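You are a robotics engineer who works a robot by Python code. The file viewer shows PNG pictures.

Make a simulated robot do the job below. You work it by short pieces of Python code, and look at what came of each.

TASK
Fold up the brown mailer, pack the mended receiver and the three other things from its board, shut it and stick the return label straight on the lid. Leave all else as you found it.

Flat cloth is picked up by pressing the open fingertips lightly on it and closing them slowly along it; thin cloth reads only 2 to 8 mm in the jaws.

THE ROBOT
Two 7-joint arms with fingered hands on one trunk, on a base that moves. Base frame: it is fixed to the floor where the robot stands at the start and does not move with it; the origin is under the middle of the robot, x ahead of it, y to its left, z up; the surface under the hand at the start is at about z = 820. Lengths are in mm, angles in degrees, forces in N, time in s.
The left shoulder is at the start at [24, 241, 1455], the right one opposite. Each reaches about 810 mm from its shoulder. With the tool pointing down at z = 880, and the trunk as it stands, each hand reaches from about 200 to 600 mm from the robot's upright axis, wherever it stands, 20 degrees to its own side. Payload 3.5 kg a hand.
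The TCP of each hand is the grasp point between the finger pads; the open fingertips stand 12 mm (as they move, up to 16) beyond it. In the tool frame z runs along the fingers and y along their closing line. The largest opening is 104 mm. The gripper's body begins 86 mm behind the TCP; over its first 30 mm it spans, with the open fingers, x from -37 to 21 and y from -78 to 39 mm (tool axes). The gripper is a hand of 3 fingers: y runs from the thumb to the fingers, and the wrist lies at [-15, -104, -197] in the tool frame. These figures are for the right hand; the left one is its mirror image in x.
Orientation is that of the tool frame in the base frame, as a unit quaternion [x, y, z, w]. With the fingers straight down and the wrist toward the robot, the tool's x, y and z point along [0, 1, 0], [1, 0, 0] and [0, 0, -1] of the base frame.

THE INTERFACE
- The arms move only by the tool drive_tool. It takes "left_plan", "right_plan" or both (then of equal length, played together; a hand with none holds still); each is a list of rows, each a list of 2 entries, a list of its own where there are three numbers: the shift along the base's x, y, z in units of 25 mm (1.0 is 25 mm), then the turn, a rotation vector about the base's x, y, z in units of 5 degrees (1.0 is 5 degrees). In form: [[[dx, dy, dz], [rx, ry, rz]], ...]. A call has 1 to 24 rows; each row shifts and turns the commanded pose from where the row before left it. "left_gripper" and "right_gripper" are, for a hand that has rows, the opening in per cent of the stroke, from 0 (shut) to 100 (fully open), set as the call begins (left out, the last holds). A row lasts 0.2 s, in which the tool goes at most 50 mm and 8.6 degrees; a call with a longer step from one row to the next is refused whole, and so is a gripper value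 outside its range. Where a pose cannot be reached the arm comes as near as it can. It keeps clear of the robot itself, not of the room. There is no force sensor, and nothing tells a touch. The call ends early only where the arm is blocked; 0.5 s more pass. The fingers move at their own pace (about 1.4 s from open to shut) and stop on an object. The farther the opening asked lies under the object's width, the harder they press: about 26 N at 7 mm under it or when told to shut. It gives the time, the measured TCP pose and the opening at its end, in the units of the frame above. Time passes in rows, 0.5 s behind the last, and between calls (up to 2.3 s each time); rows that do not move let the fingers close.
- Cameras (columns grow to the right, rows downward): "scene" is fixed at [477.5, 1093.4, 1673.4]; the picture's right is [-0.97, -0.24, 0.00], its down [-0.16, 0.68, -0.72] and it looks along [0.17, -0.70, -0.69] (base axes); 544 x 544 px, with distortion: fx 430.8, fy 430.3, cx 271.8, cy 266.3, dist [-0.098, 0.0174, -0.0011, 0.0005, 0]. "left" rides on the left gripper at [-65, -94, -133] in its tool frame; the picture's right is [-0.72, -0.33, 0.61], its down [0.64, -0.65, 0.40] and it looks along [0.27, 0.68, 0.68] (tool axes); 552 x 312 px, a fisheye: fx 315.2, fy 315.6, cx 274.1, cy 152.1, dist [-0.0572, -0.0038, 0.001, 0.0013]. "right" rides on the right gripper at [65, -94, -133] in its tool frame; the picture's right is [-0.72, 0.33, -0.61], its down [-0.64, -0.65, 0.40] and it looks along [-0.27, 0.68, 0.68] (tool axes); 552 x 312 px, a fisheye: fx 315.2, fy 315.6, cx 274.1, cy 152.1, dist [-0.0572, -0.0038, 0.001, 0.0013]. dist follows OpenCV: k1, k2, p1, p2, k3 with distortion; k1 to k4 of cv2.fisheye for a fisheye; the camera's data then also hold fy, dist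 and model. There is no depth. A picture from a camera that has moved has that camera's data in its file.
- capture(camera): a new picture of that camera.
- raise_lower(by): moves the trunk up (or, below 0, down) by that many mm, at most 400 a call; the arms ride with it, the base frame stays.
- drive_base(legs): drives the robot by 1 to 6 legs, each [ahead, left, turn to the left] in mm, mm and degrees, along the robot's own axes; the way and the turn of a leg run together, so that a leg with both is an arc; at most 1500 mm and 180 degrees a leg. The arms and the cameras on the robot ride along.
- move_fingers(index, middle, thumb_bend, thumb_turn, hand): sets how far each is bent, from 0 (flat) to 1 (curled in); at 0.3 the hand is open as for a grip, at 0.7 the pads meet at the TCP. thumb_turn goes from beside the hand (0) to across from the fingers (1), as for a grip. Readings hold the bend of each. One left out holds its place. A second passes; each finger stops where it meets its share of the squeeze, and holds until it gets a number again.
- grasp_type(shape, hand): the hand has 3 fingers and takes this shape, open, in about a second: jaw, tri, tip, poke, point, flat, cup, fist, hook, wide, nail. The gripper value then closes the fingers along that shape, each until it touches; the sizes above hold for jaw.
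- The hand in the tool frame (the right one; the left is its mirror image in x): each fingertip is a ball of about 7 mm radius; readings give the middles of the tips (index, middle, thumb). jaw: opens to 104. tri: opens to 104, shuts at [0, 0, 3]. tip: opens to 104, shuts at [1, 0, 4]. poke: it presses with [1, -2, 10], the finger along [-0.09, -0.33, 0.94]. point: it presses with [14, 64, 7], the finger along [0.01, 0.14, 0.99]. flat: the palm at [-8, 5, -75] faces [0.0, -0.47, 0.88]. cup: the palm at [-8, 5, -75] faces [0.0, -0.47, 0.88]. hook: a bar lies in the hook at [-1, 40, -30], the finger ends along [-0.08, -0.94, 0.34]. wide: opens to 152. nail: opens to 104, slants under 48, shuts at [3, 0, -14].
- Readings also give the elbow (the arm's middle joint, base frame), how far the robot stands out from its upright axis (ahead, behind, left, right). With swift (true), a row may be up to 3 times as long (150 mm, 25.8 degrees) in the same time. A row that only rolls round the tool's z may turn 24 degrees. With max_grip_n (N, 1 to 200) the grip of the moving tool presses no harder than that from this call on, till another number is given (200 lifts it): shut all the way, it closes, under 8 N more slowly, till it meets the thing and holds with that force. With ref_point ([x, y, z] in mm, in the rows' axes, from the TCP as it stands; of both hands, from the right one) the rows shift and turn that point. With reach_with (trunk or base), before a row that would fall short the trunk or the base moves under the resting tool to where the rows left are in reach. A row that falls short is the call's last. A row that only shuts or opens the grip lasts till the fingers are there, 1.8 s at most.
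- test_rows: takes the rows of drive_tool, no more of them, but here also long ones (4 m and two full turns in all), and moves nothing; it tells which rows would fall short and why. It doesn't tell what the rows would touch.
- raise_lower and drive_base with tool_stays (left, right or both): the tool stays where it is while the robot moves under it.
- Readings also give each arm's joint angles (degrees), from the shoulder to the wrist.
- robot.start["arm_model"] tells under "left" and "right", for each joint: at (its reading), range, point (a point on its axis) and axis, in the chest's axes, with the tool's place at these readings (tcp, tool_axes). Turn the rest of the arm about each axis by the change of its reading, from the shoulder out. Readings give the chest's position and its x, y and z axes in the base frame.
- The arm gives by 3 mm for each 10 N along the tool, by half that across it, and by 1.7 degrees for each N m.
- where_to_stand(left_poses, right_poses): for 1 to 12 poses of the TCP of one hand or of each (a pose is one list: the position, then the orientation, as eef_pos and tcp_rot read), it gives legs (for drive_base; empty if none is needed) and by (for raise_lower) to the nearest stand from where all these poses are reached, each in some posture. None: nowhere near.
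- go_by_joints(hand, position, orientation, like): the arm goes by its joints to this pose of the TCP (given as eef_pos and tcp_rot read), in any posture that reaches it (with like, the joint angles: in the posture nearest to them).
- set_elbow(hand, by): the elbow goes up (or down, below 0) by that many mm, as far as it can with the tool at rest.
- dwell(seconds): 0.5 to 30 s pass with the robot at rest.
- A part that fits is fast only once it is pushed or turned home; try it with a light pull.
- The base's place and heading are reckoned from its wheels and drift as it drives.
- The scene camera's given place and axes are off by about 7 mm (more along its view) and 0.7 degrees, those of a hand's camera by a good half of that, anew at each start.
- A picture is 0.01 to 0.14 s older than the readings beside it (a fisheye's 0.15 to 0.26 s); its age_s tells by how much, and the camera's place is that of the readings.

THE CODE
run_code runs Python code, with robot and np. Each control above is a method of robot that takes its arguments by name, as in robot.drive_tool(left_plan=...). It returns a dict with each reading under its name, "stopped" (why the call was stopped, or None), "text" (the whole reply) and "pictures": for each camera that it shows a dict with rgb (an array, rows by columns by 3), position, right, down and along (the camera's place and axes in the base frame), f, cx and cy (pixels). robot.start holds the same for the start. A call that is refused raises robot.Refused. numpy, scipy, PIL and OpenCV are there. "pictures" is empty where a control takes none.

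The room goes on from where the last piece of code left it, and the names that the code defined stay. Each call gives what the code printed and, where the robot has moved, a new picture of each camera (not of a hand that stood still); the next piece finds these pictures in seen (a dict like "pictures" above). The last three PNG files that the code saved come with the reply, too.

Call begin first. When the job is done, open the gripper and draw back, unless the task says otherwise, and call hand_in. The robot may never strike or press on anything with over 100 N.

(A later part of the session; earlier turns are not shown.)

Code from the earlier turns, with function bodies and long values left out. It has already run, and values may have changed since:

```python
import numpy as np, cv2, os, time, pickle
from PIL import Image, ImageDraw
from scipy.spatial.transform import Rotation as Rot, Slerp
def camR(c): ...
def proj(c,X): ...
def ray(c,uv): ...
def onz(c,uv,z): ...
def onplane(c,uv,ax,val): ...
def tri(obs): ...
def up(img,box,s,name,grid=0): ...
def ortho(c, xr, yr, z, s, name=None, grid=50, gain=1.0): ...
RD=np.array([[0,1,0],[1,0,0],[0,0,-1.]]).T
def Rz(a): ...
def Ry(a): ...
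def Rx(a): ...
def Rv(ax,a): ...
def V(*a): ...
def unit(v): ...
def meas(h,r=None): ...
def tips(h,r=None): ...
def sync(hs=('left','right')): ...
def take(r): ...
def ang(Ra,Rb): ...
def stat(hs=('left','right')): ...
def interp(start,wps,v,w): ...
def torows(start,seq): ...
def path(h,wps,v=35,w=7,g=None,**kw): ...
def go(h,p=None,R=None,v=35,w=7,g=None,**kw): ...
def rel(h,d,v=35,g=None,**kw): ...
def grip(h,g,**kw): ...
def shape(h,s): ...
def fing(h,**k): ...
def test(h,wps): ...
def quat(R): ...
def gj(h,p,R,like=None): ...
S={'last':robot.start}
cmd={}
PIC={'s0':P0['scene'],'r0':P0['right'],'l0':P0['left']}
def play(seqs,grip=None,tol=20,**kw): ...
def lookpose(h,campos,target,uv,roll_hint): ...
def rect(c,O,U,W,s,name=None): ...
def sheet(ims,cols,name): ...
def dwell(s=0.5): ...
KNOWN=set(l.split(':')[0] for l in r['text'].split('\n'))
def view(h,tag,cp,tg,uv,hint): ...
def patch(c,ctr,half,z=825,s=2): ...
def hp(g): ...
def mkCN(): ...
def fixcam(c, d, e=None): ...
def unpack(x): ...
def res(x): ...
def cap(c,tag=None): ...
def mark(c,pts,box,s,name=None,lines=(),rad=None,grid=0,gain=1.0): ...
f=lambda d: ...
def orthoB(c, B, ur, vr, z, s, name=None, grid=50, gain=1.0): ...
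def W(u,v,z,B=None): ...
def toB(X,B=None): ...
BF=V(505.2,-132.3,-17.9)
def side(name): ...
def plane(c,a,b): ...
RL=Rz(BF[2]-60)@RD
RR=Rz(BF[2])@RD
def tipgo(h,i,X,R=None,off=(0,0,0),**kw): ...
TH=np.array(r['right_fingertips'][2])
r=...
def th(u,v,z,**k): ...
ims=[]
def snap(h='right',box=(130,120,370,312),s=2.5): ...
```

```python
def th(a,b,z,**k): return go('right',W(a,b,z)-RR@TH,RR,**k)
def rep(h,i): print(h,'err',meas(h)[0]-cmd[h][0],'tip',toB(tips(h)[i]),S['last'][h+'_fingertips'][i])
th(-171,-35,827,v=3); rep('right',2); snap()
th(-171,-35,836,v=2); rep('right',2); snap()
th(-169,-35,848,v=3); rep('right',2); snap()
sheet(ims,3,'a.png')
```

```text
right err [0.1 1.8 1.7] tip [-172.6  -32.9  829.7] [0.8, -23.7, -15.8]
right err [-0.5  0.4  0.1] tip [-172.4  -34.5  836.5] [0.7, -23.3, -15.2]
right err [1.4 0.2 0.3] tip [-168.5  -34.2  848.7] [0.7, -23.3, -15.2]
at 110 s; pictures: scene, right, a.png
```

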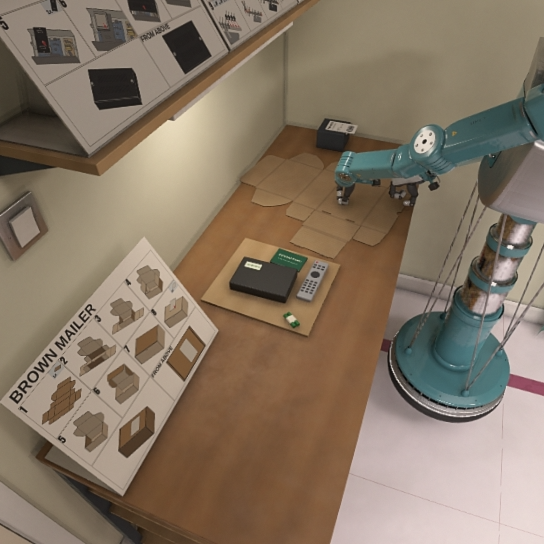

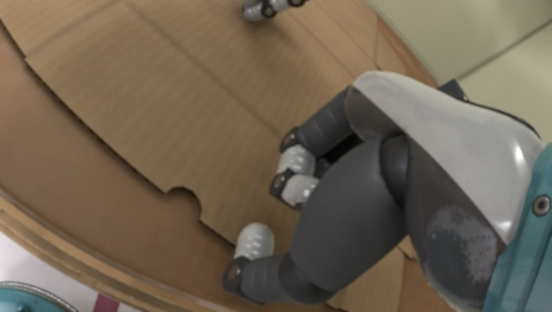

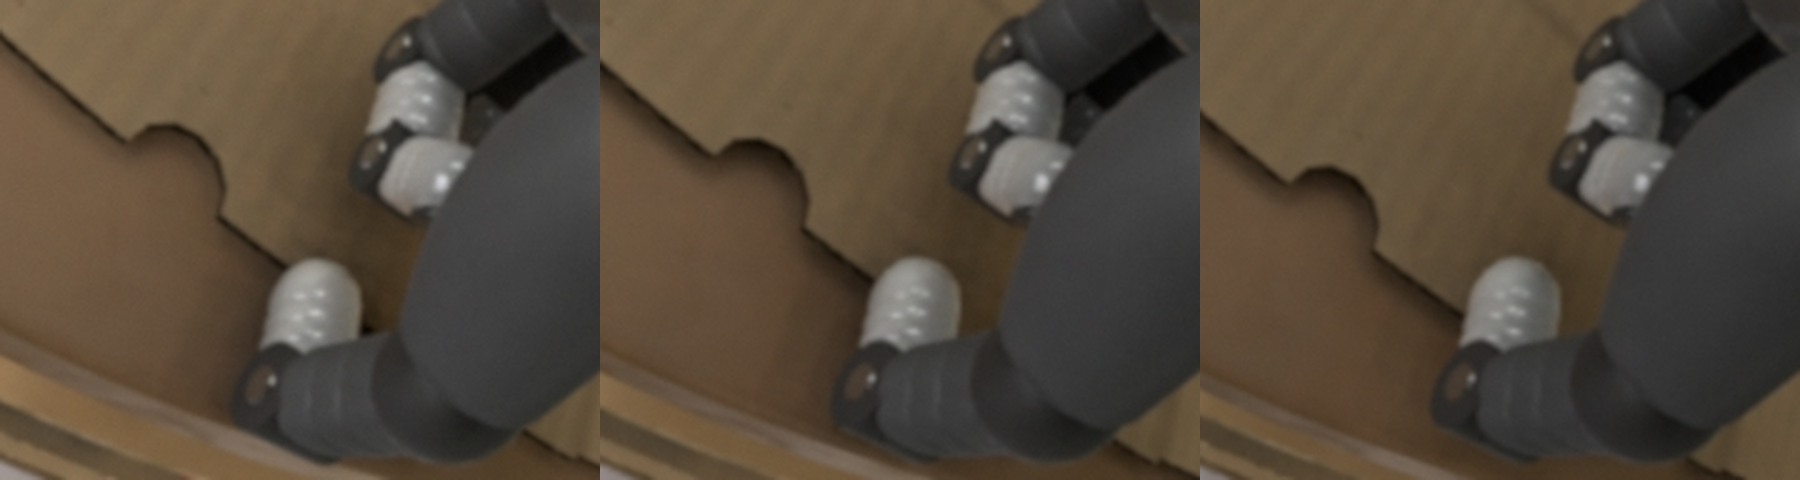

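```python
lib6=r'''
ZB=824.0
def T4(R=np.eye(3),t=(0,0,0)):
    T=np.eye(4);T[:3,:3]=R;T[:3,3]=t;return T
def hinge(pt,ax,a):
    R=Rv(ax,a);pt=np.asarray(pt,float);return T4(R,pt-R@pt)
def panels():
    Pn={}
    Pn['base']=(None,None,None,[(-79.5,-123.5),(79.5,-123.5),(79.5,123.5),(-79.5,123.5)])
    Pn['F']=('base',(-79.5,0,0),(0,1,0),[(-79.5,-121),(-168,-121),(-168,-11),(-164,-9),(-157,0),(-164,9),(-168,11),(-168,121),(-79.5,121)])
    Pn['B']=('base',(79.5,0,0),(0,-1,0),[(79.5,-121),(166.5,-121),(166.5,121),(79.5,121)])
    Pn['lid']=('B',(166.5,0,0),(0,-1,0),[(166.5,-112.5),(321,-112.5),(321,112.5),(166.5,112.5)])
    Pn['tuck']=('lid',(321,0,0),(0,-1,0),[(321,-107),(388,-107),(398,-100),(402,-90),(402,90),(398,100),(388,107),(321,107)])
    for n,s in (('L',1),('R',-1)):
        m=lambda L:[(a,b*s) for a,b in L]
        Pn['eF'+n]=('F',(0,121*s,0),(s,0,0),m([(-83,121),(-83,196),(-150,196),(-163,172),(-165,121)]))
        Pn['eB'+n]=('B',(0,121*s,0),(s,0,0),m([(83,121),(83,196),(150,196),(162,172),(164,121)]))
        Pn['o'+n]=('base',(0,123.5*s,0),(s,0,0),m([(-81,123.5),(-81,211),(81,211),(81,123.5)]))
        Pn['s'+n]=('o'+n,(0,211*s,0),(s,0,0),m([(-76,211),(-76,219),(76,219),(76,211)]))
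        Pn['i'+n]=('s'+n,(0,219*s,0),(s,0,0),m([(-76,219),(-74,304),(-56,304),(-55,307),(-29,307),(-28,304),(28,304),(29,307),(55,307),(56,304),(74,304),(76,219)]))
        Pn['d'+n]=('lid',(0,112.5*s,0),(s,0,0),m([(167,112.5),(174,135),(190,160),(210,178),(235,192),(286,192),(314,112.5)]))
    return Pn
def frames(A,B=None):
    B=BF if B is None else B
    F={}
    for k,(par,pt,ax,poly) in PN.items():
        F[k]=T4(Rz(B[2]),(B[0],B[1],ZB)) if par is None else F[par]@hinge(pt,ax,A.get(k,0))
    return F
def PP(k,a,b,off=0,A=None,B=None):
    return (frames(AN if A is None else A,B)[k]@V(a,b,off,1))[:3]
def wire(A=None,B=None,only=None):
    F=frames(AN if A is None else A,B);L=[]
    for k,(par,pt,ax,poly) in PN.items():
        if only and k not in only: continue
        L.append([(F[k]@V(a,b,0,1))[:3] for a,b in poly+poly[:1]])
    if not only or 'base' in only:
        for s in(1,-1):
            for t in(1,-1): L.append([(F['base']@V(a*t,117.5*s,0,1))[:3] for a in(26,58)])
    return L
def fit(obs,names,base=False,show=True):
    # obs: (cam,uv,panel,a,b)
    from scipy.optimize import least_squares
    def un(x):
        A=dict(AN);A.update(zip(names,x));return A,(BF+x[len(names):] if base else BF)
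    def f(x):
        A,B=un(x);F=frames(A,B)
        return np.concatenate([proj(c,(F[k]@V(a,b,0,1))[:3])[0]-uv for c,uv,k,a,b in obs])
    s=least_squares(f,np.r_[[AN.get(n,0) for n in names],np.zeros(3 if base else 0)])
    A,B=un(s.x)
    if show: print({n:round(A[n],1) for n in names},B,'res',np.round(np.linalg.norm(s.fun.reshape(-1,2),axis=1),1))
    return A,B
def over(c,name=None,s=2.5,box=None,only=None,grid=20,gain=1.0): return mark(c,[],box,s,name,wire(only=only),grid=grid,gain=gain)
'''
open('/workdir/lib6.py','w').write(lib6); exec(lib6); PN=panels(); AN={}
c=cap('right'); cl=cap('left')
A,_=fit([(c,(199.5,218.7),'F',-168,-11),(c,(164,192.5),'F',-168,11)],['F'])
sheet([over(c,None,2),over(cl,None,2)],1,'a.png')
```

```text
{'F': np.float64(2.8)} [ 505.2 -132.3  -17.9] res [0.7 1.1]
at 110 s; pictures: a.png
```

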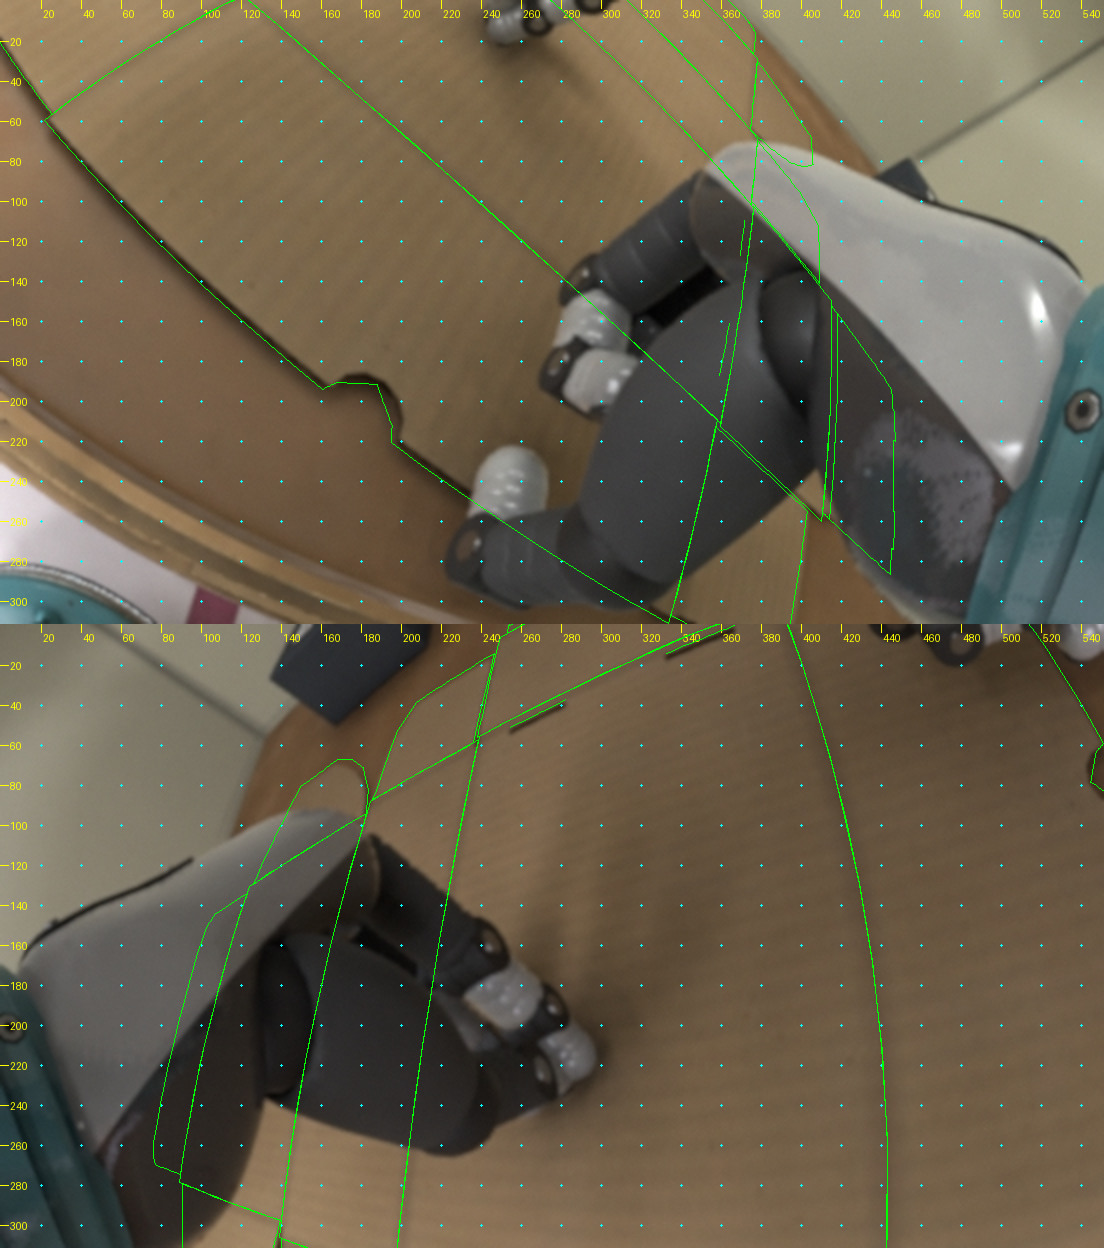

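```python
ims=[]; TH=np.array(S['last']['right_fingertips'][2])
th(-184,-35,848); th(-184,-35,828,v=10)
th(-169,-35,828,v=3); rep('right',2); snap()
def arcF(a0,a1,rad,off,vv=-35,step=3,R=None):
    R=RR if R is None else R
    n=max(1,int(np.ceil(abs(a1-a0)/step)))
    return play({'right':[(PP('F',-79.5-rad,vv,off,{'F':a})-R@TH,R) for a in np.linspace(a0,a1,n+1)[1:]]})
arcF(3,10,89.5,0,step=1.5); rep('right',2); snap()
arcF(10,25,89.5,0); rep('right',2); snap()
sheet(ims,3,'a.png')
```

```text
right err [-0.5  1.7  0.4] tip [-170.6  -33.7  827.5] [0.5, -23.9, -14.3]
right err [0.4 0.6 0.5] tip [-168.   -34.5  839.1] [0.5, -23.9, -14.3]
right err [-1.5  0.6  0.4] tip [-163.7  -34.6  860.6] [1.0, -24.8, -13.6]
at 116 s; pictures: scene, right, a.png
```

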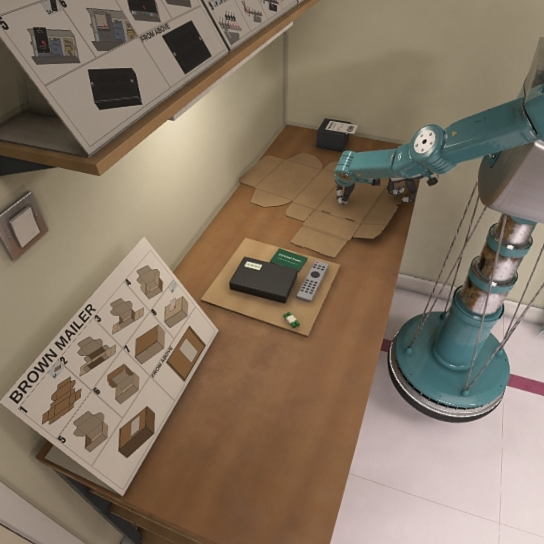

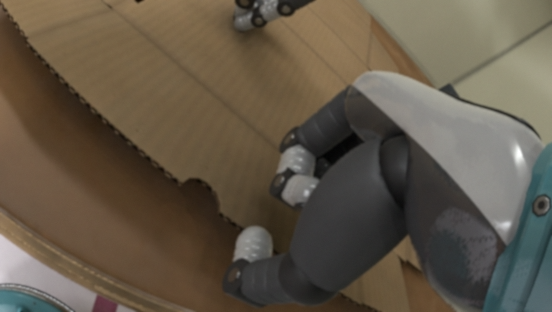

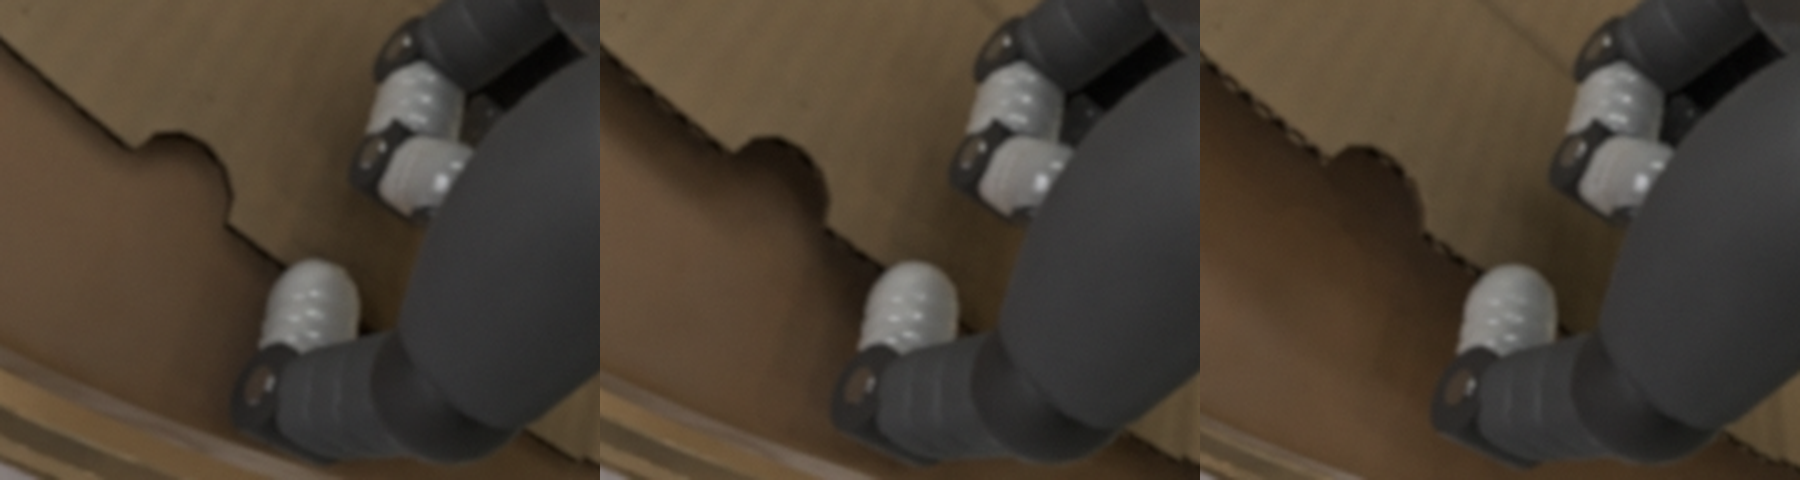

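```python
arcF(25,55,89.5,0); rep('right',2); c1=cap('right'); l1=cap('left')
p=PP('F',-79.5-105,-35,-5,{'F':50}); go('right',p-RR@TH,v=8)
th(-200,-35,880,v=15); dwell(1); c2=cap('right'); l2=cap('left')
AN['F']=52; a=over(c1,None,1.7); b=over(l1,None,1.7); AN['F']=35
sheet([a,b,over(c2,None,1.7),over(l2,None,1.7)],2,'a.png')
```

```text
right err [0.2 1.8 1.7] tip [-133.2  -32.3  897.4] [1.7, -25.3, -13.6]
at 122 s; pictures: scene, right, a.png
```

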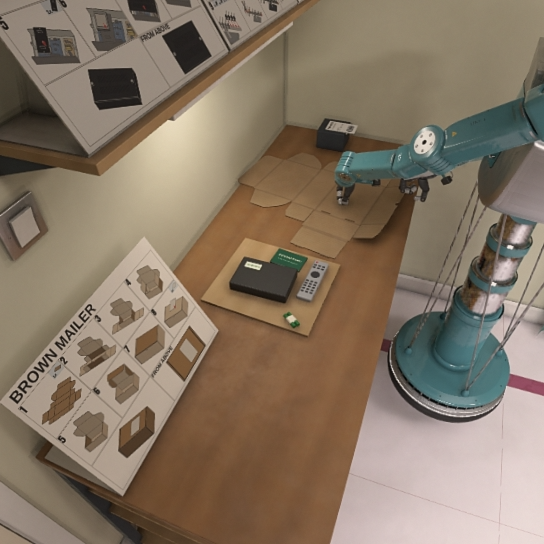

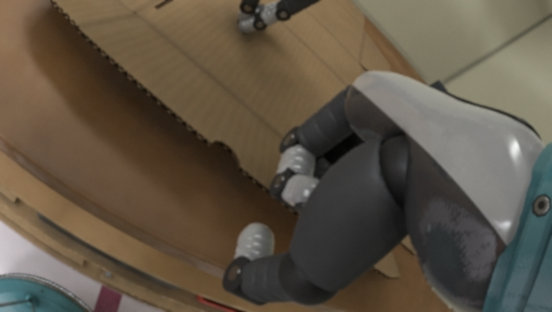

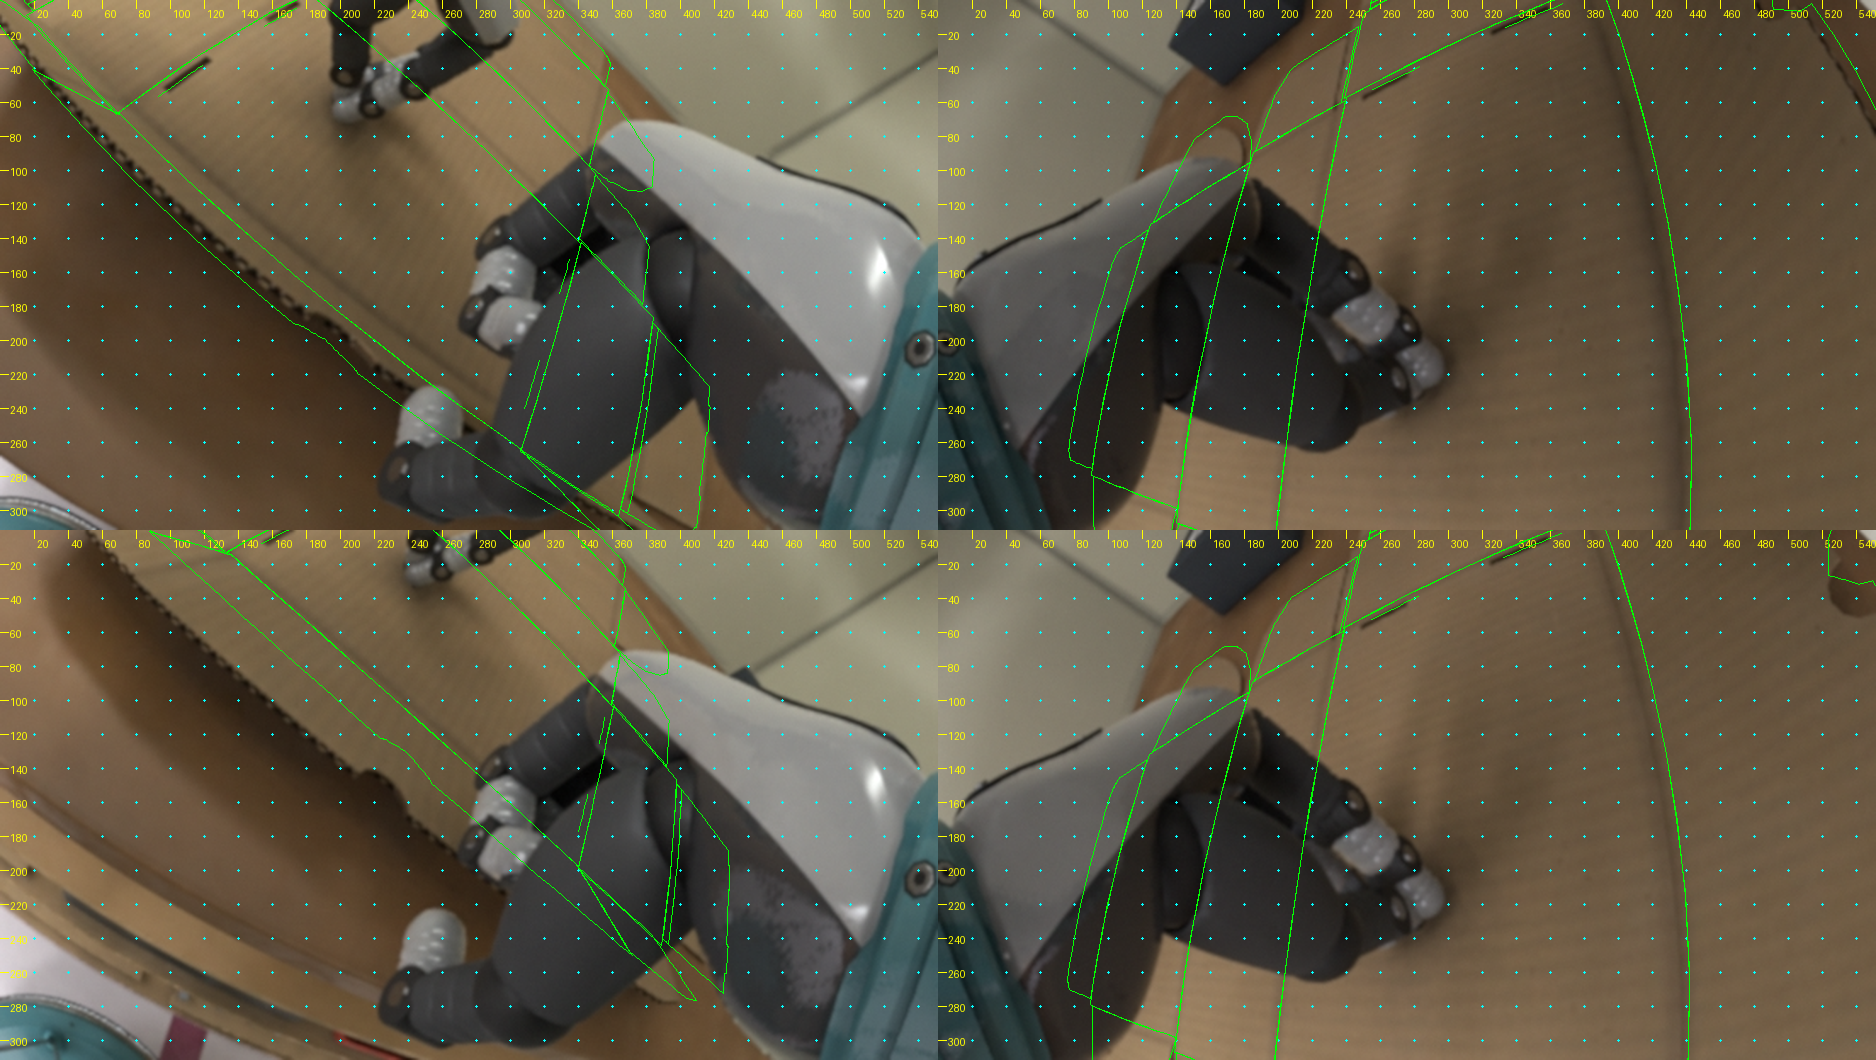

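```python
lib7=r'''
def fit(obs,names,base=False,show=True):
    # obs: (cam,uv,panel,a,b) point or (cam,uv,panel,(a,b),(a,b)) point on a line
    from scipy.optimize import least_squares
    def un(x):
        A=dict(AN);A.update(zip(names,map(float,x)));return A,(BF+x[len(names):] if base else BF)
    def f(x):
        A,B=un(x);F=frames(A,B);r=[]
        for c,uv,k,a,b in obs:
            if np.ndim(a)==0: r+=list(proj(c,(F[k]@V(a,b,0,1))[:3])[0]-uv)
            else:
                n=unit(np.cross((F[k]@V(*a,0,1))[:3]-c['position'],(F[k]@V(*b,0,1))[:3]-c['position'])); r+=[c['f']*(n@ray(c,uv)[0]),0]
        return np.array(r)
    s=least_squares(f,np.r_[[AN.get(n,0) for n in names],np.zeros(3 if base else 0)])
    A,B=un(s.x)
    if show: print({n:round(A[n],1) for n in names},B,'res',np.round(np.linalg.norm(s.fun.reshape(-1,2),axis=1),1))
    return A,B
'''
open('/workdir/lib7.py','w').write(lib7); exec(lib7)
AN,BF=fit([(c2,(208.5,143.5),'F',-168,11),(c2,(236,161.5),'F',-168,-11),(l2,(249,56.5),'base',58,-117.5),(l2,(277,42.5),'base',26,-117.5),(l2,(324.6,18.5),'base',-26,-117.5),(l2,(353.5,5.5),'base',-58,-117.5),(l2,(436,260),'base',(-79.5,0),(-79.5,100)),(l2,(388,15),'base',(-79.5,0),(-79.5,100))],['F'],True)
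fit([(c1,(169.5,181),'F',-168,11),(c1,(216,214),'F',-168,-11)],['F'])
```

```text
{'F': 23.3} [ 510.5 -132.1  -16.7] res [2.2 4.1 1.3 2.3 1.4 4.8 1.6 0.4]
{'F': 51.1} [ 510.5 -132.1  -16.7] res [9.3 1. ]
at 122 s; pictures: none, as the robot has not moved
```

```python
RR=Rz(BF[2])@RD
th(-200,-55,900)
r=fing('right',index=0.1,middle=0.1); print(r['right_fingertips']); TH=np.array(r['right_fingertips'][2])
th(-195,-55,842,v=15)
go('right',PP('F',-79.5-80,-55,-13,{'F':22})-RR@TH,v=8); rep('right',2)
seq=[(PP('F',-79.5-np.interp(a,[22,60],[80,72]),-55,-10.5,{'F':a})-RR@TH,RR) for a in np.linspace(22,120,24)]
play({'right':seq}); rep('right',2); c1=cap('right'); l1=cap('left')
seq=[(PP('F',-79.5-72,-55,-10.5,{'F':a})-RR@TH,RR) for a in np.linspace(115,70,9)]
play({'right':seq}); dwell(1); c2=cap('right'); l2=cap('left')
AN['F']=120; a=over(c1,None,1.7); b=over(l1,None,1.7); AN['F']=90
sheet([a,b,over(c2,None,1.7),over(l2,None,1.7)],2,'a.png')
```

```text
[[5.9, 7.2, -16.6], [-10.3, 16.3, -17.0], [0.6, -22.8, -14.7]]
right err [1.7 1.2 1.3] tip [-158.5  -53.2  842.6] [0.8, -24.0, -14.2]
right err [1.1 0.8 3.3] tip [-56.3 -53.7 894. ] [0.9, -27.3, -13.8]
at 135 s; pictures: scene, right, a.png
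```

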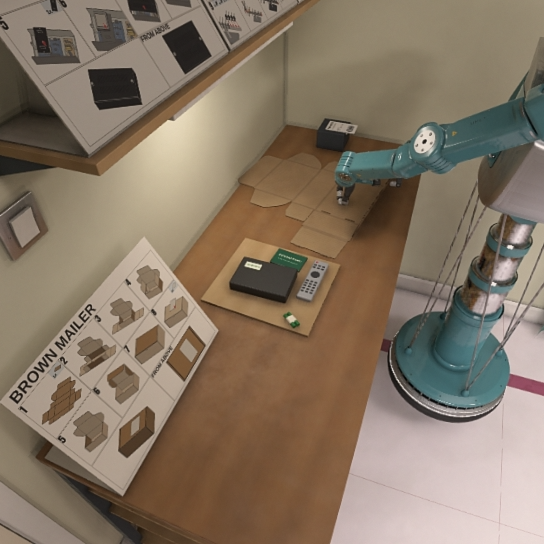

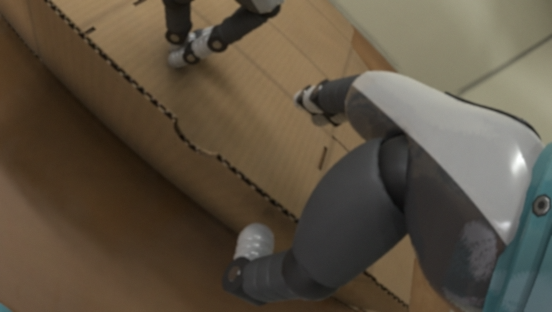

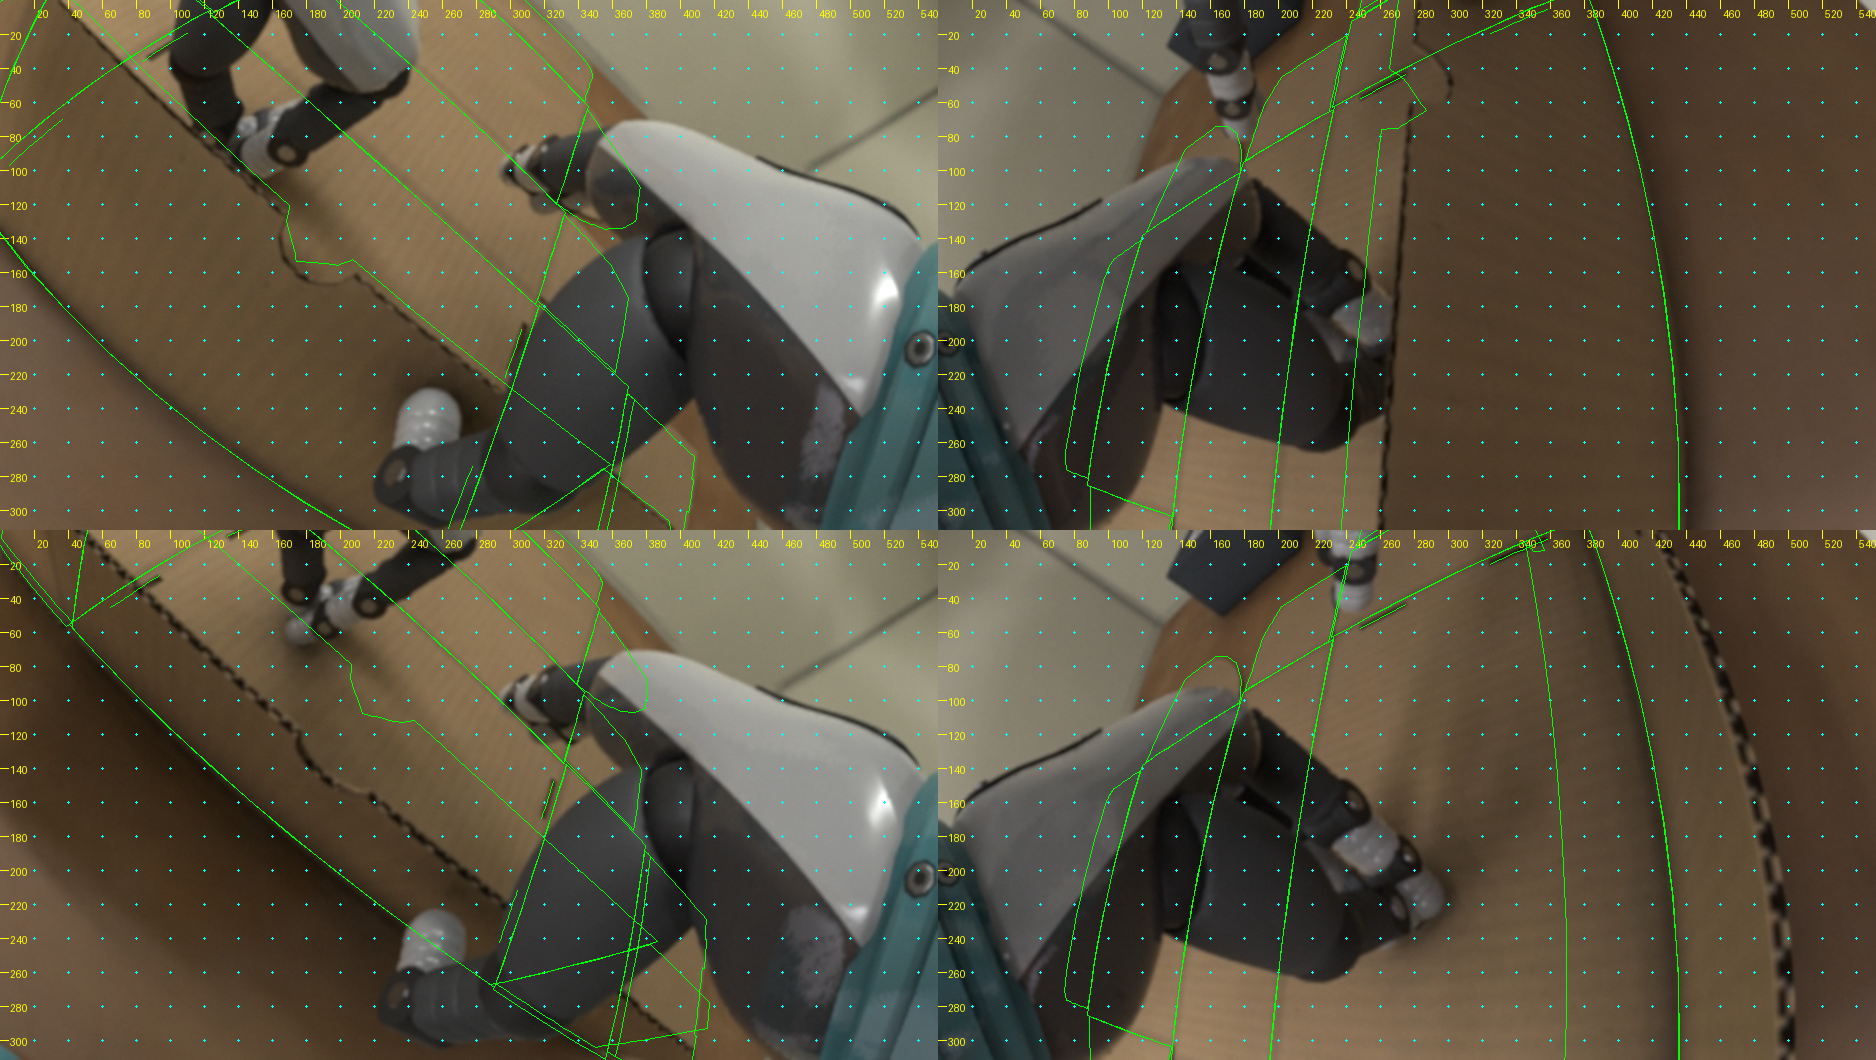

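```python
go('right',PP('F',-79.5-72,-55,-10.5,{'F':55})-RR@TH,v=10); dwell(1); l2=cap('left'); c2=cap('right')
path('left',[(W(10,50,842),None),(W(48,45,842),None),(W(48,45,831.5),None)],v=10)
seq=[(PP('F',-79.5-72,-55,-10.5,{'F':a})-RR@TH,RR) for a in np.linspace(60,147,22)]
play({'right':seq}); rep('right',2); dwell(1); c1=cap('right'); l1=cap('left')
seq=[(PP('F',-79.5-72,-55,-10.5,{'F':a})-RR@TH,RR) for a in np.linspace(140,65,12)]
play({'right':seq}); dwell(1); c3=cap('right'); l3=cap('left')
AN['F']=70; a=over(c2,None,1.7); AN['F']=142; b=over(c1,None,1.7); AN['F']=90
sheet([a,b,over(c3,None,1.7),over(l3,None,1.7)],2,'a.png')
```

```text
NOTE ['left hand out of reach, approached as far as the arm can: row 4 (row 4: the arm is stretched; short by 9.0 mm and 0.0 degrees)']
STOPPED None True
left p [540.3 -91.  842.6] err [-29.1  11.8  11.1] a 0.4 w 0.0 jaw q [52, -7, -53, 13, 83, -40, -72] elb [333, 123, 1199]
Traceback (most recent call last):
  File "code28", line 3, in <module>
    path('left',[(W(10,50,842),None),(W(48,45,842),None),(W(48,45,831.5),None)],v=10)
    ~~~~^^^^^^^^^^^^^^^^^^^^^^^^^^^^^^^^^^^^^^^^^^^^^^^^^^^^^^^^^^^^^^^^^^^^^^^^^^^^^
RuntimeError: stopped
at 138 s; pictures: scene, right, left
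```

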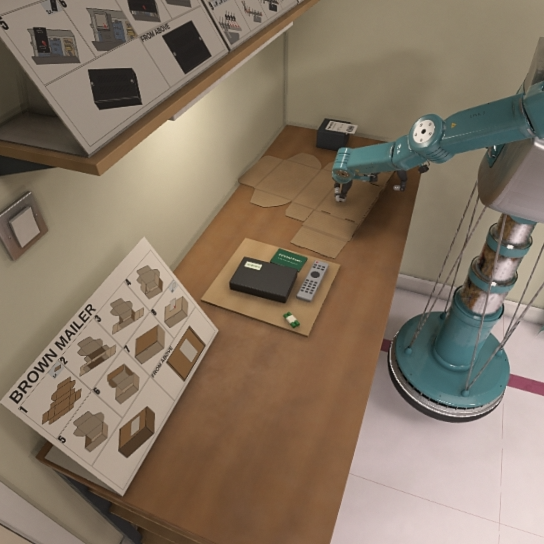

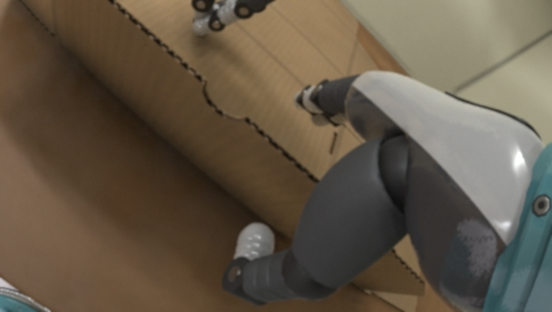

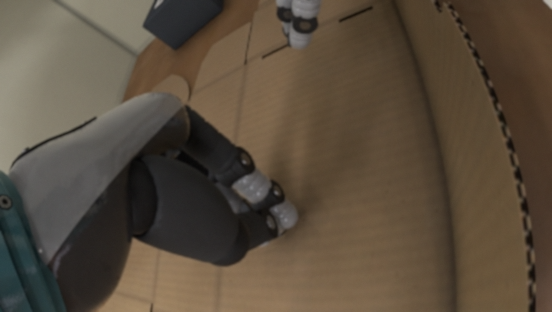

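```python
def trunk(by,stay='both'):
    k={'tool_stays':stay} if stay else {}
    r=take(robot.raise_lower(by=by,**k)); sync(); print('trunk',r['chest position'],r['stopped'],[l for l in r['text'].split('\n') if l.split(':')[0] not in KNOWN and 'joints allow' not in l]); return r
trunk(-60); stat()
path('left',[(W(48,45,842),RL),(W(48,45,831.5),None)],v=10)
seq=[(PP('F',-79.5-72,-55,-10.5,{'F':a})-RR@TH,RR) for a in np.linspace(60,147,22)]
play({'right':seq}); rep('right',2); dwell(1); c1=cap('right'); l1=cap('left')
seq=[(PP('F',-79.5-72,-55,-10.5,{'F':a})-RR@TH,RR) for a in np.linspace(140,65,12)]
play({'right':seq}); dwell(1); c3=cap('right'); l3=cap('left'); stat()
AN['F']=70; a=over(c2,None,1.7); AN['F']=142; b=over(c1,None,1.7); AN['F']=90
sheet([a,b,over(c3,None,1.7),over(l3,None,1.7)],2,'a.png')
```

```text
trunk [46.8, 8.8, 1316.6] None []
left p [539.5 -91.8 844.2] err [0. 0. 0.] a 0.0 w 0.0 jaw q [50, 10, -63, 54, 68, -46, -37] elb [349, 214, 1120]
right p [ 393.9 -155.1  864.7] err [0. 0. 0.] a 0.0 w 93.3 fingers q [10, 12, -44, 108, -14, -79, 49] elb [56, -286, 1022]
right err [-1.9  2.2  2.5] tip [-33.2 -54.6 875. ] [-0.4, -28.8, -15.1]
left p [ 570.3 -102.6  833.6] err [0.9 0.2 2.1] a 0.5 w 0.0 jaw q [55, 0, -58, 31, 76, -44, -54] elb [355, 156, 1142]
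right p [ 401.2 -157.1  868.7] err [-0.8  0.5 -1.4] a 0.1 w 93.6 fingers q [16, 16, -49, 107, -10, -81, 54] elb [74, -308, 1028]
at 150 s; pictures: scene, right, left, a.png
```

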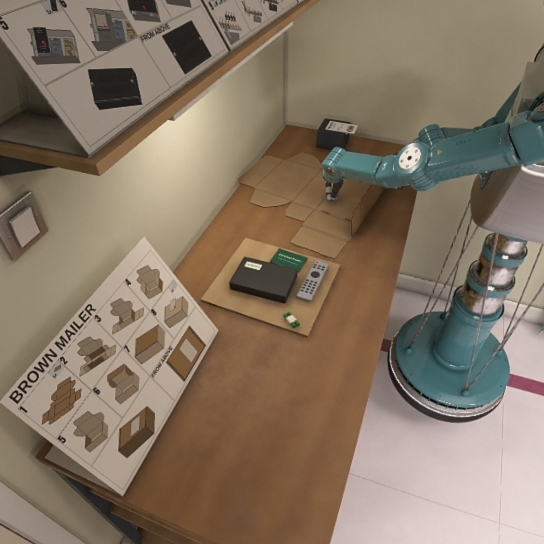

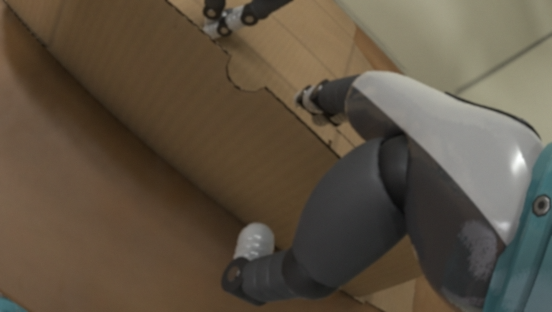

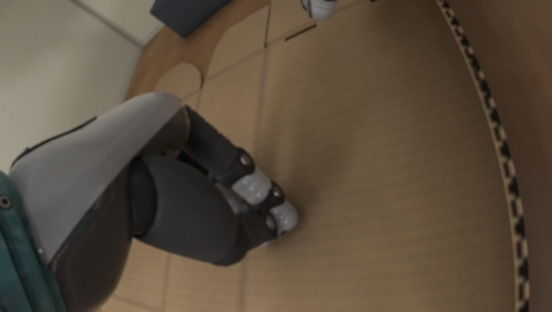

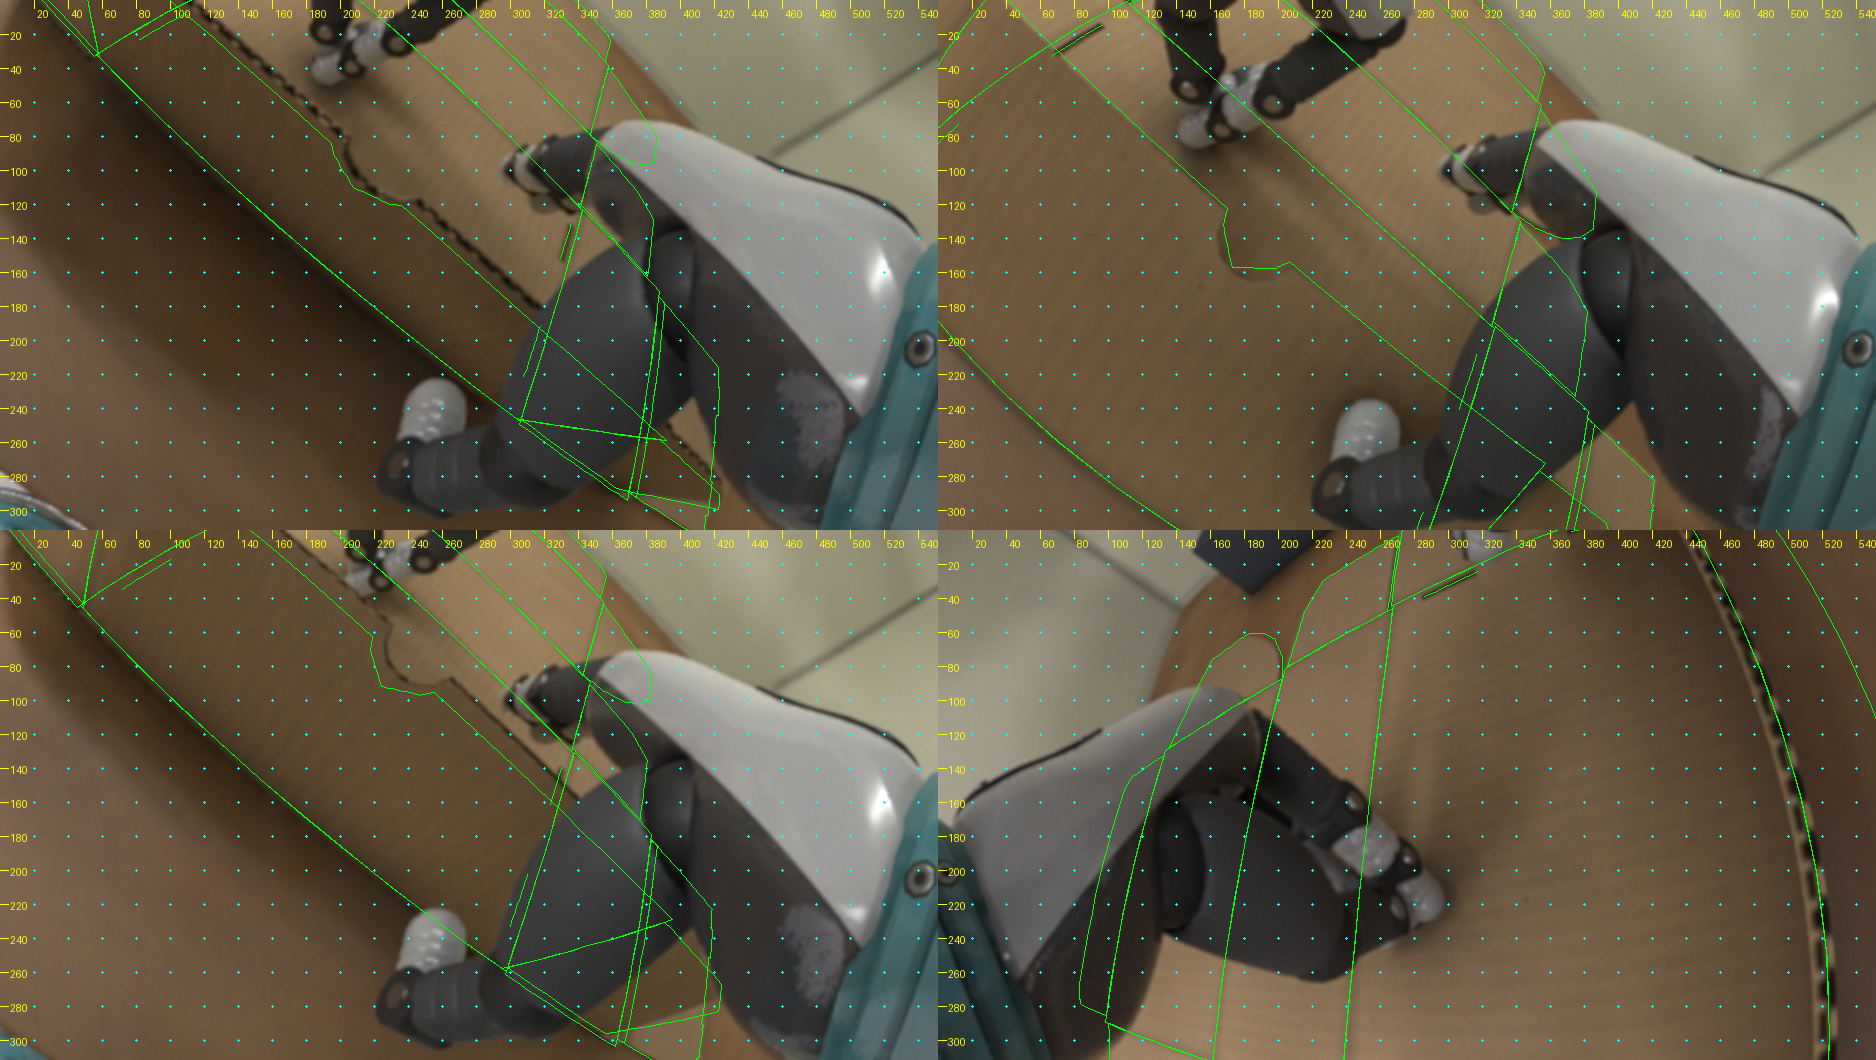

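```python
AN['F']=96
play({'left':interp(cmd['left'],[(W(48,45,900),None),(W(0,200,1050),Rz(BF[2]-20)@RD)],30,7),'right':interp(cmd['right'],[(cmd['right'][0]+W(-30,0,0)-W(0,0,0),None),(W(-170,-55,960),None),(W(-80,-170,1050),None)],30,7)})
lib8=r'''
from scipy.optimize import least_squares
AM=robot.start['arm_model']
def _rod(ax,a):
    x,y,z=ax;c,s=np.cos(a),np.sin(a);C=1-c
    return np.array([[c+x*x*C,x*y*C-z*s,x*z*C+y*s],[y*x*C+z*s,c+y*y*C,y*z*C-x*s],[z*x*C-y*s,z*y*C+x*s,c+z*z*C]])
_AM={h:(np.array(m['at']),np.array(m['point']),np.array([unit(a) for a in m['axis']]),np.array(m['tcp']),Rot.from_matrix(np.array(m['tool_axes']).T).as_matrix(),np.array(m['range'])) for h,m in AM.items()}
def fk(h,q,ch,jac=False):
    at,pt,ax,tcp,TA,_=_AM[h];R=ch[1].copy();t=ch[0].copy();P=[];Ax=[]
    for i in range(7):
        P.append(R@pt[i]+t);Ax.append(R@ax[i]);Ri=_rod(ax[i],np.radians(q[i]-at[i]));t=t+R@(pt[i]-Ri@pt[i]);R=R@Ri
    p=R@tcp+t;P=np.array(P);Ax=np.array(Ax)
    if jac: return p,R@TA,P,np.r_[np.cross(Ax,p-P).T,Ax.T*200]
    return p,R@TA,P
def chest(r=None):
    r=r or S['last']; return np.array(r['chest position'],float),Rot.from_matrix(np.array(r['chest axes']).T).as_matrix()
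CHS=[(1659,-8,-0.5),(1455.4,0,0.7),(1376,11,2.0),(1305.7,26.4,3.5)]
def chestat(x,y,hd,z):
    a=np.array(sorted(CHS));f=np.interp(z,a[:,0],a[:,1]);t=np.interp(z,a[:,0],a[:,2])
    return V(x,y,z)+Rz(hd)@V(f,0,0),Rz(hd)@Ry(t)
def ik(h,p,R,ch,q0,it=60):
    lo,hi=_AM[h][5].T;q=np.array(q0,float);mid=(lo+hi)/2;hf=(hi-lo)/2
    for k in range(it):
        pp,RR_,P,J=fk(h,q,ch,True);e=np.r_[p-pp,200*Rot.from_matrix(R@RR_.T).as_rotvec()]
        n=np.linalg.norm(e)
        if n<0.5 and k>6: break
        Ji=J.T@np.linalg.inv(J@J.T+np.eye(6)*(100+n*2));x=(q-mid)/hf
        dq=np.degrees(Ji@e*min(1,80/max(n,1e-9)))+(np.eye(7)-Ji@J)@(-4*x**7)*(k<it-10)
        q=np.clip(q+dq,lo+2,hi-2)
    return q,n,P
def qnow(h): return np.array(S['last'][h+'_joint angles'],float)
def track(h,seq,ch=None,q0=None):
    ch=ch or chest();q=qnow(h) if q0 is None else q0;o=[]
    for p,R in seq:
        q,n,P=ik(h,p,R,ch,q);o.append((q,n,P))
    return o
def _finger(m,t):
    d=t-m;L=np.linalg.norm(d);best=None
    for a in np.radians(np.arange(0,112,2)):
        j1=np.array([45.,0]);j2=j1+25*np.array([np.cos(a),np.sin(a)]);j3=j2+17*np.array([np.cos(1.7*a),np.sin(1.7*a)])
        e=abs(np.linalg.norm(j3)-L)
        if best is None or e<best[0]: best=(e,j1,j2,j3)
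    _,j1,j2,j3=best;e1=unit(d);e2=unit(np.cross([1,0,0],e1));ph=np.arctan2(j3[1],j3[0])
    f=lambda j:m+(j[0]*np.cos(ph)+j[1]*np.sin(ph))*e1+(-j[0]*np.sin(ph)+j[1]*np.cos(ph))*e2
    return f(j1),f(j2)
def handS(h,ft=None,nail=False):
    ft=np.array(S['last'][h+'_fingertips'] if ft is None else ft,float);sx=V(1 if h=='right' else -1,1,1);ft=ft*sx;o=[]
    def caps(n,a,b,ra,rb):
        k=max(2,int(np.linalg.norm(np.subtract(a,b))/(0.7*min(ra,rb)))+1)
        for s in np.linspace(0,1,k): o.append((n,(np.array(a,float)*(1-s)+np.array(b,float)*s)*sx,ra+(rb-ra)*s))
    for n,m,t in (('ix',V(8,36,-78),ft[0]),('md',V(-14,37,-77),ft[1])):
        a,b=_finger(m,t);caps(n+'1',m,a,11,9);caps(n+'2',a,b,9,8);caps(n+'3',b,t,7.5,7)
    c=V(10,-22,-98);t=ft[2];L=np.linalg.norm(t-c);e1=unit(t-c);e2=-unit(np.cross([-1,0,0],e1))
    if nail: a=V(5,t[1]*.4-36,-55);b=t+V(0,-20,-4)
    else:
        bul=np.sqrt(max(108**2-L**2,0))/2*0.8;a=c+e1*L*.46+e2*bul;b=c+e1*L*.82+e2*bul*.55
    caps('th1',c,a,15,12);caps('th2',a,b,10,9);caps('th3',b,t,8,7)
    for x in(-15,0,11): caps('palm',(x,30,-84),(x*.8-3,-45,-120),13,19)
    caps('wrist',(-15,-62,-142),(-15,-104,-197),36,44);caps('cam',(20,-78,-150),(65,-100,-140),16,24)
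    return [x[0] for x in o],np.array([x[1] for x in o]),np.array([x[2] for x in o])
def _pd(X,poly):
    poly=np.asarray(poly,float);a=poly;b=np.roll(poly,-1,0);d=b-a;w=X[:,None,:2]-a[None]
    s=np.clip((w*d).sum(2)/(d*d).sum(1),0,1);e=np.linalg.norm(w-s[...,None]*d,axis=2).min(1)
    cr=((a[:,1]>X[:,None,1])!=(b[:,1]>X[:,None,1]))&(X[:,None,0]<d[:,0]*(X[:,None,1]-a[:,1])/(d[:,1]+1e-12)+a[:,0])
    e[cr.sum(1)%2==1]=0;return np.hypot(e,X[:,2])
TF=V(316.2,-50.3,-7.2);ZT=821.5
def boxd(X,B,lo,hi):
    Y=toB(X,B);return np.linalg.norm(np.maximum(np.maximum(np.array(lo)-Y,Y-np.array(hi)),0),axis=1)
ENV={'table':(TF,(0,-505,780),(600,1000,ZT)),'rwall':(TF,(-900,-900,0),(900,-510,2000)),'bwall':(TF,(610,-900,0),(900,1200,2000)),
 'board':(V(503,202,-8.8),(0,0,ZT),(298,269,830)),'remote':(V(565,283,0),(-24,-80,830),(24,80,846)),'recv':(V(694.5,321,-6.3),(-77,-52,830),(77,52,860)),
 'printer':(TF,(320,-460,ZT),(480,-330,915))}
def clear(HS,p,R,A=None,B=None,F=None,lim=8,elbow=None):
    N,C,r=HS;X=p+C@R.T
    if elbow is not None:
        w=X[[i for i,n in enumerate(N) if n=='wrist'][-1]];X=np.r_[X,np.linspace(w,elbow,9)];r=np.r_[r,np.linspace(44,55,9)];N=N+['arm']*9
    F=F or frames(AN if A is None else A,B);o={}
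    def add(k,d):
        for i in np.where(d<lim)[0]: o[(N[i],k)]=min(o.get((N[i],k),99),d[i])
    for k,v in PN.items():
        Y=(X-F[k][:3,3])@F[k][:3,:3];Y[:,2]+=1.2;add(k,_pd(Y,v[3])-1.3-r)
    for k,(Bb,lo,hi) in ENV.items(): add(k,boxd(X,Bb,lo,hi)-r)
    return o
def fmt(o): return ' '.join('%s/%s:%.0f'%(a,b,d) for (a,b),d in sorted(o.items(),key=lambda x:x[1])[:9])
def handhand(H1,p1,R1,H2,p2,R2):
    d=np.linalg.norm((p1+H1[1]@R1.T)[:,None]-(p2+H2[1]@R2.T)[None],axis=2)-H1[2][:,None]-H2[2][None];i,j=np.unravel_index(d.argmin(),d.shape);return round(float(d.min())),H1[0][i],H2[0][j]
def drawhand(c,HS,p,R,im,s,box=None):
    d=ImageDraw.Draw(im);x0,y0=(box or (0,0))[:2]
    for X,r in zip(p+HS[1]@R.T,HS[2]):
        u=(proj(c,X)[0]-(x0,y0)+.5)*s;q=r*c['f']/np.linalg.norm(X-c['position'])*s;d.ellipse([u[0]-q,u[1]-q,u[0]+q,u[1]+q],outline=(255,0,0))
    return im
'''
open('/workdir/lib8.py','w').write(lib8); exec(lib8)
for h in('left','right'):
    p,R,P=fk(h,qnow(h),chest()); print(p-meas(h)[0],ang(R,meas(h)[1]),P[3],S['last'][h+'_elbow'])
ims=[]
for n,ft in [('jaw100',[[6.5,58.3,3.1],[-10.6,59.1,3.6],[0,-58.6,2.2]]),('nail40',[[0.4,28.3,-14.4],[-9.6,-4.2,-47.1],[1.4,-29.6,-14.6]]),('flat',[[11.2,93.9,-22.4],[-11,96.8,-10.8],[40.6,56,-45.7]])]:
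    c=PIC['hs_'+n]; box=(280,0,480,240); ims.append(drawhand(c,handS('right',ft,n[0]=='n'),V(450,-180,1000),Rz(-10)@RD,up(c,box,3,None),3,box))
sheet(ims,3,'a.png')
```

```text
[ 0.1 -0.7 -0.8] 0.06955498812690455 [ 357.1  372.4 1178. ] [355.7, 371.5, 1175.0]
[-0.4  1.1 -0.6] 0.17400789066171016 [ 102.4 -373.  1063.5] [101.6, -375.8, 1064.5]
at 153 s; pictures: scene, right, left, a.png
```

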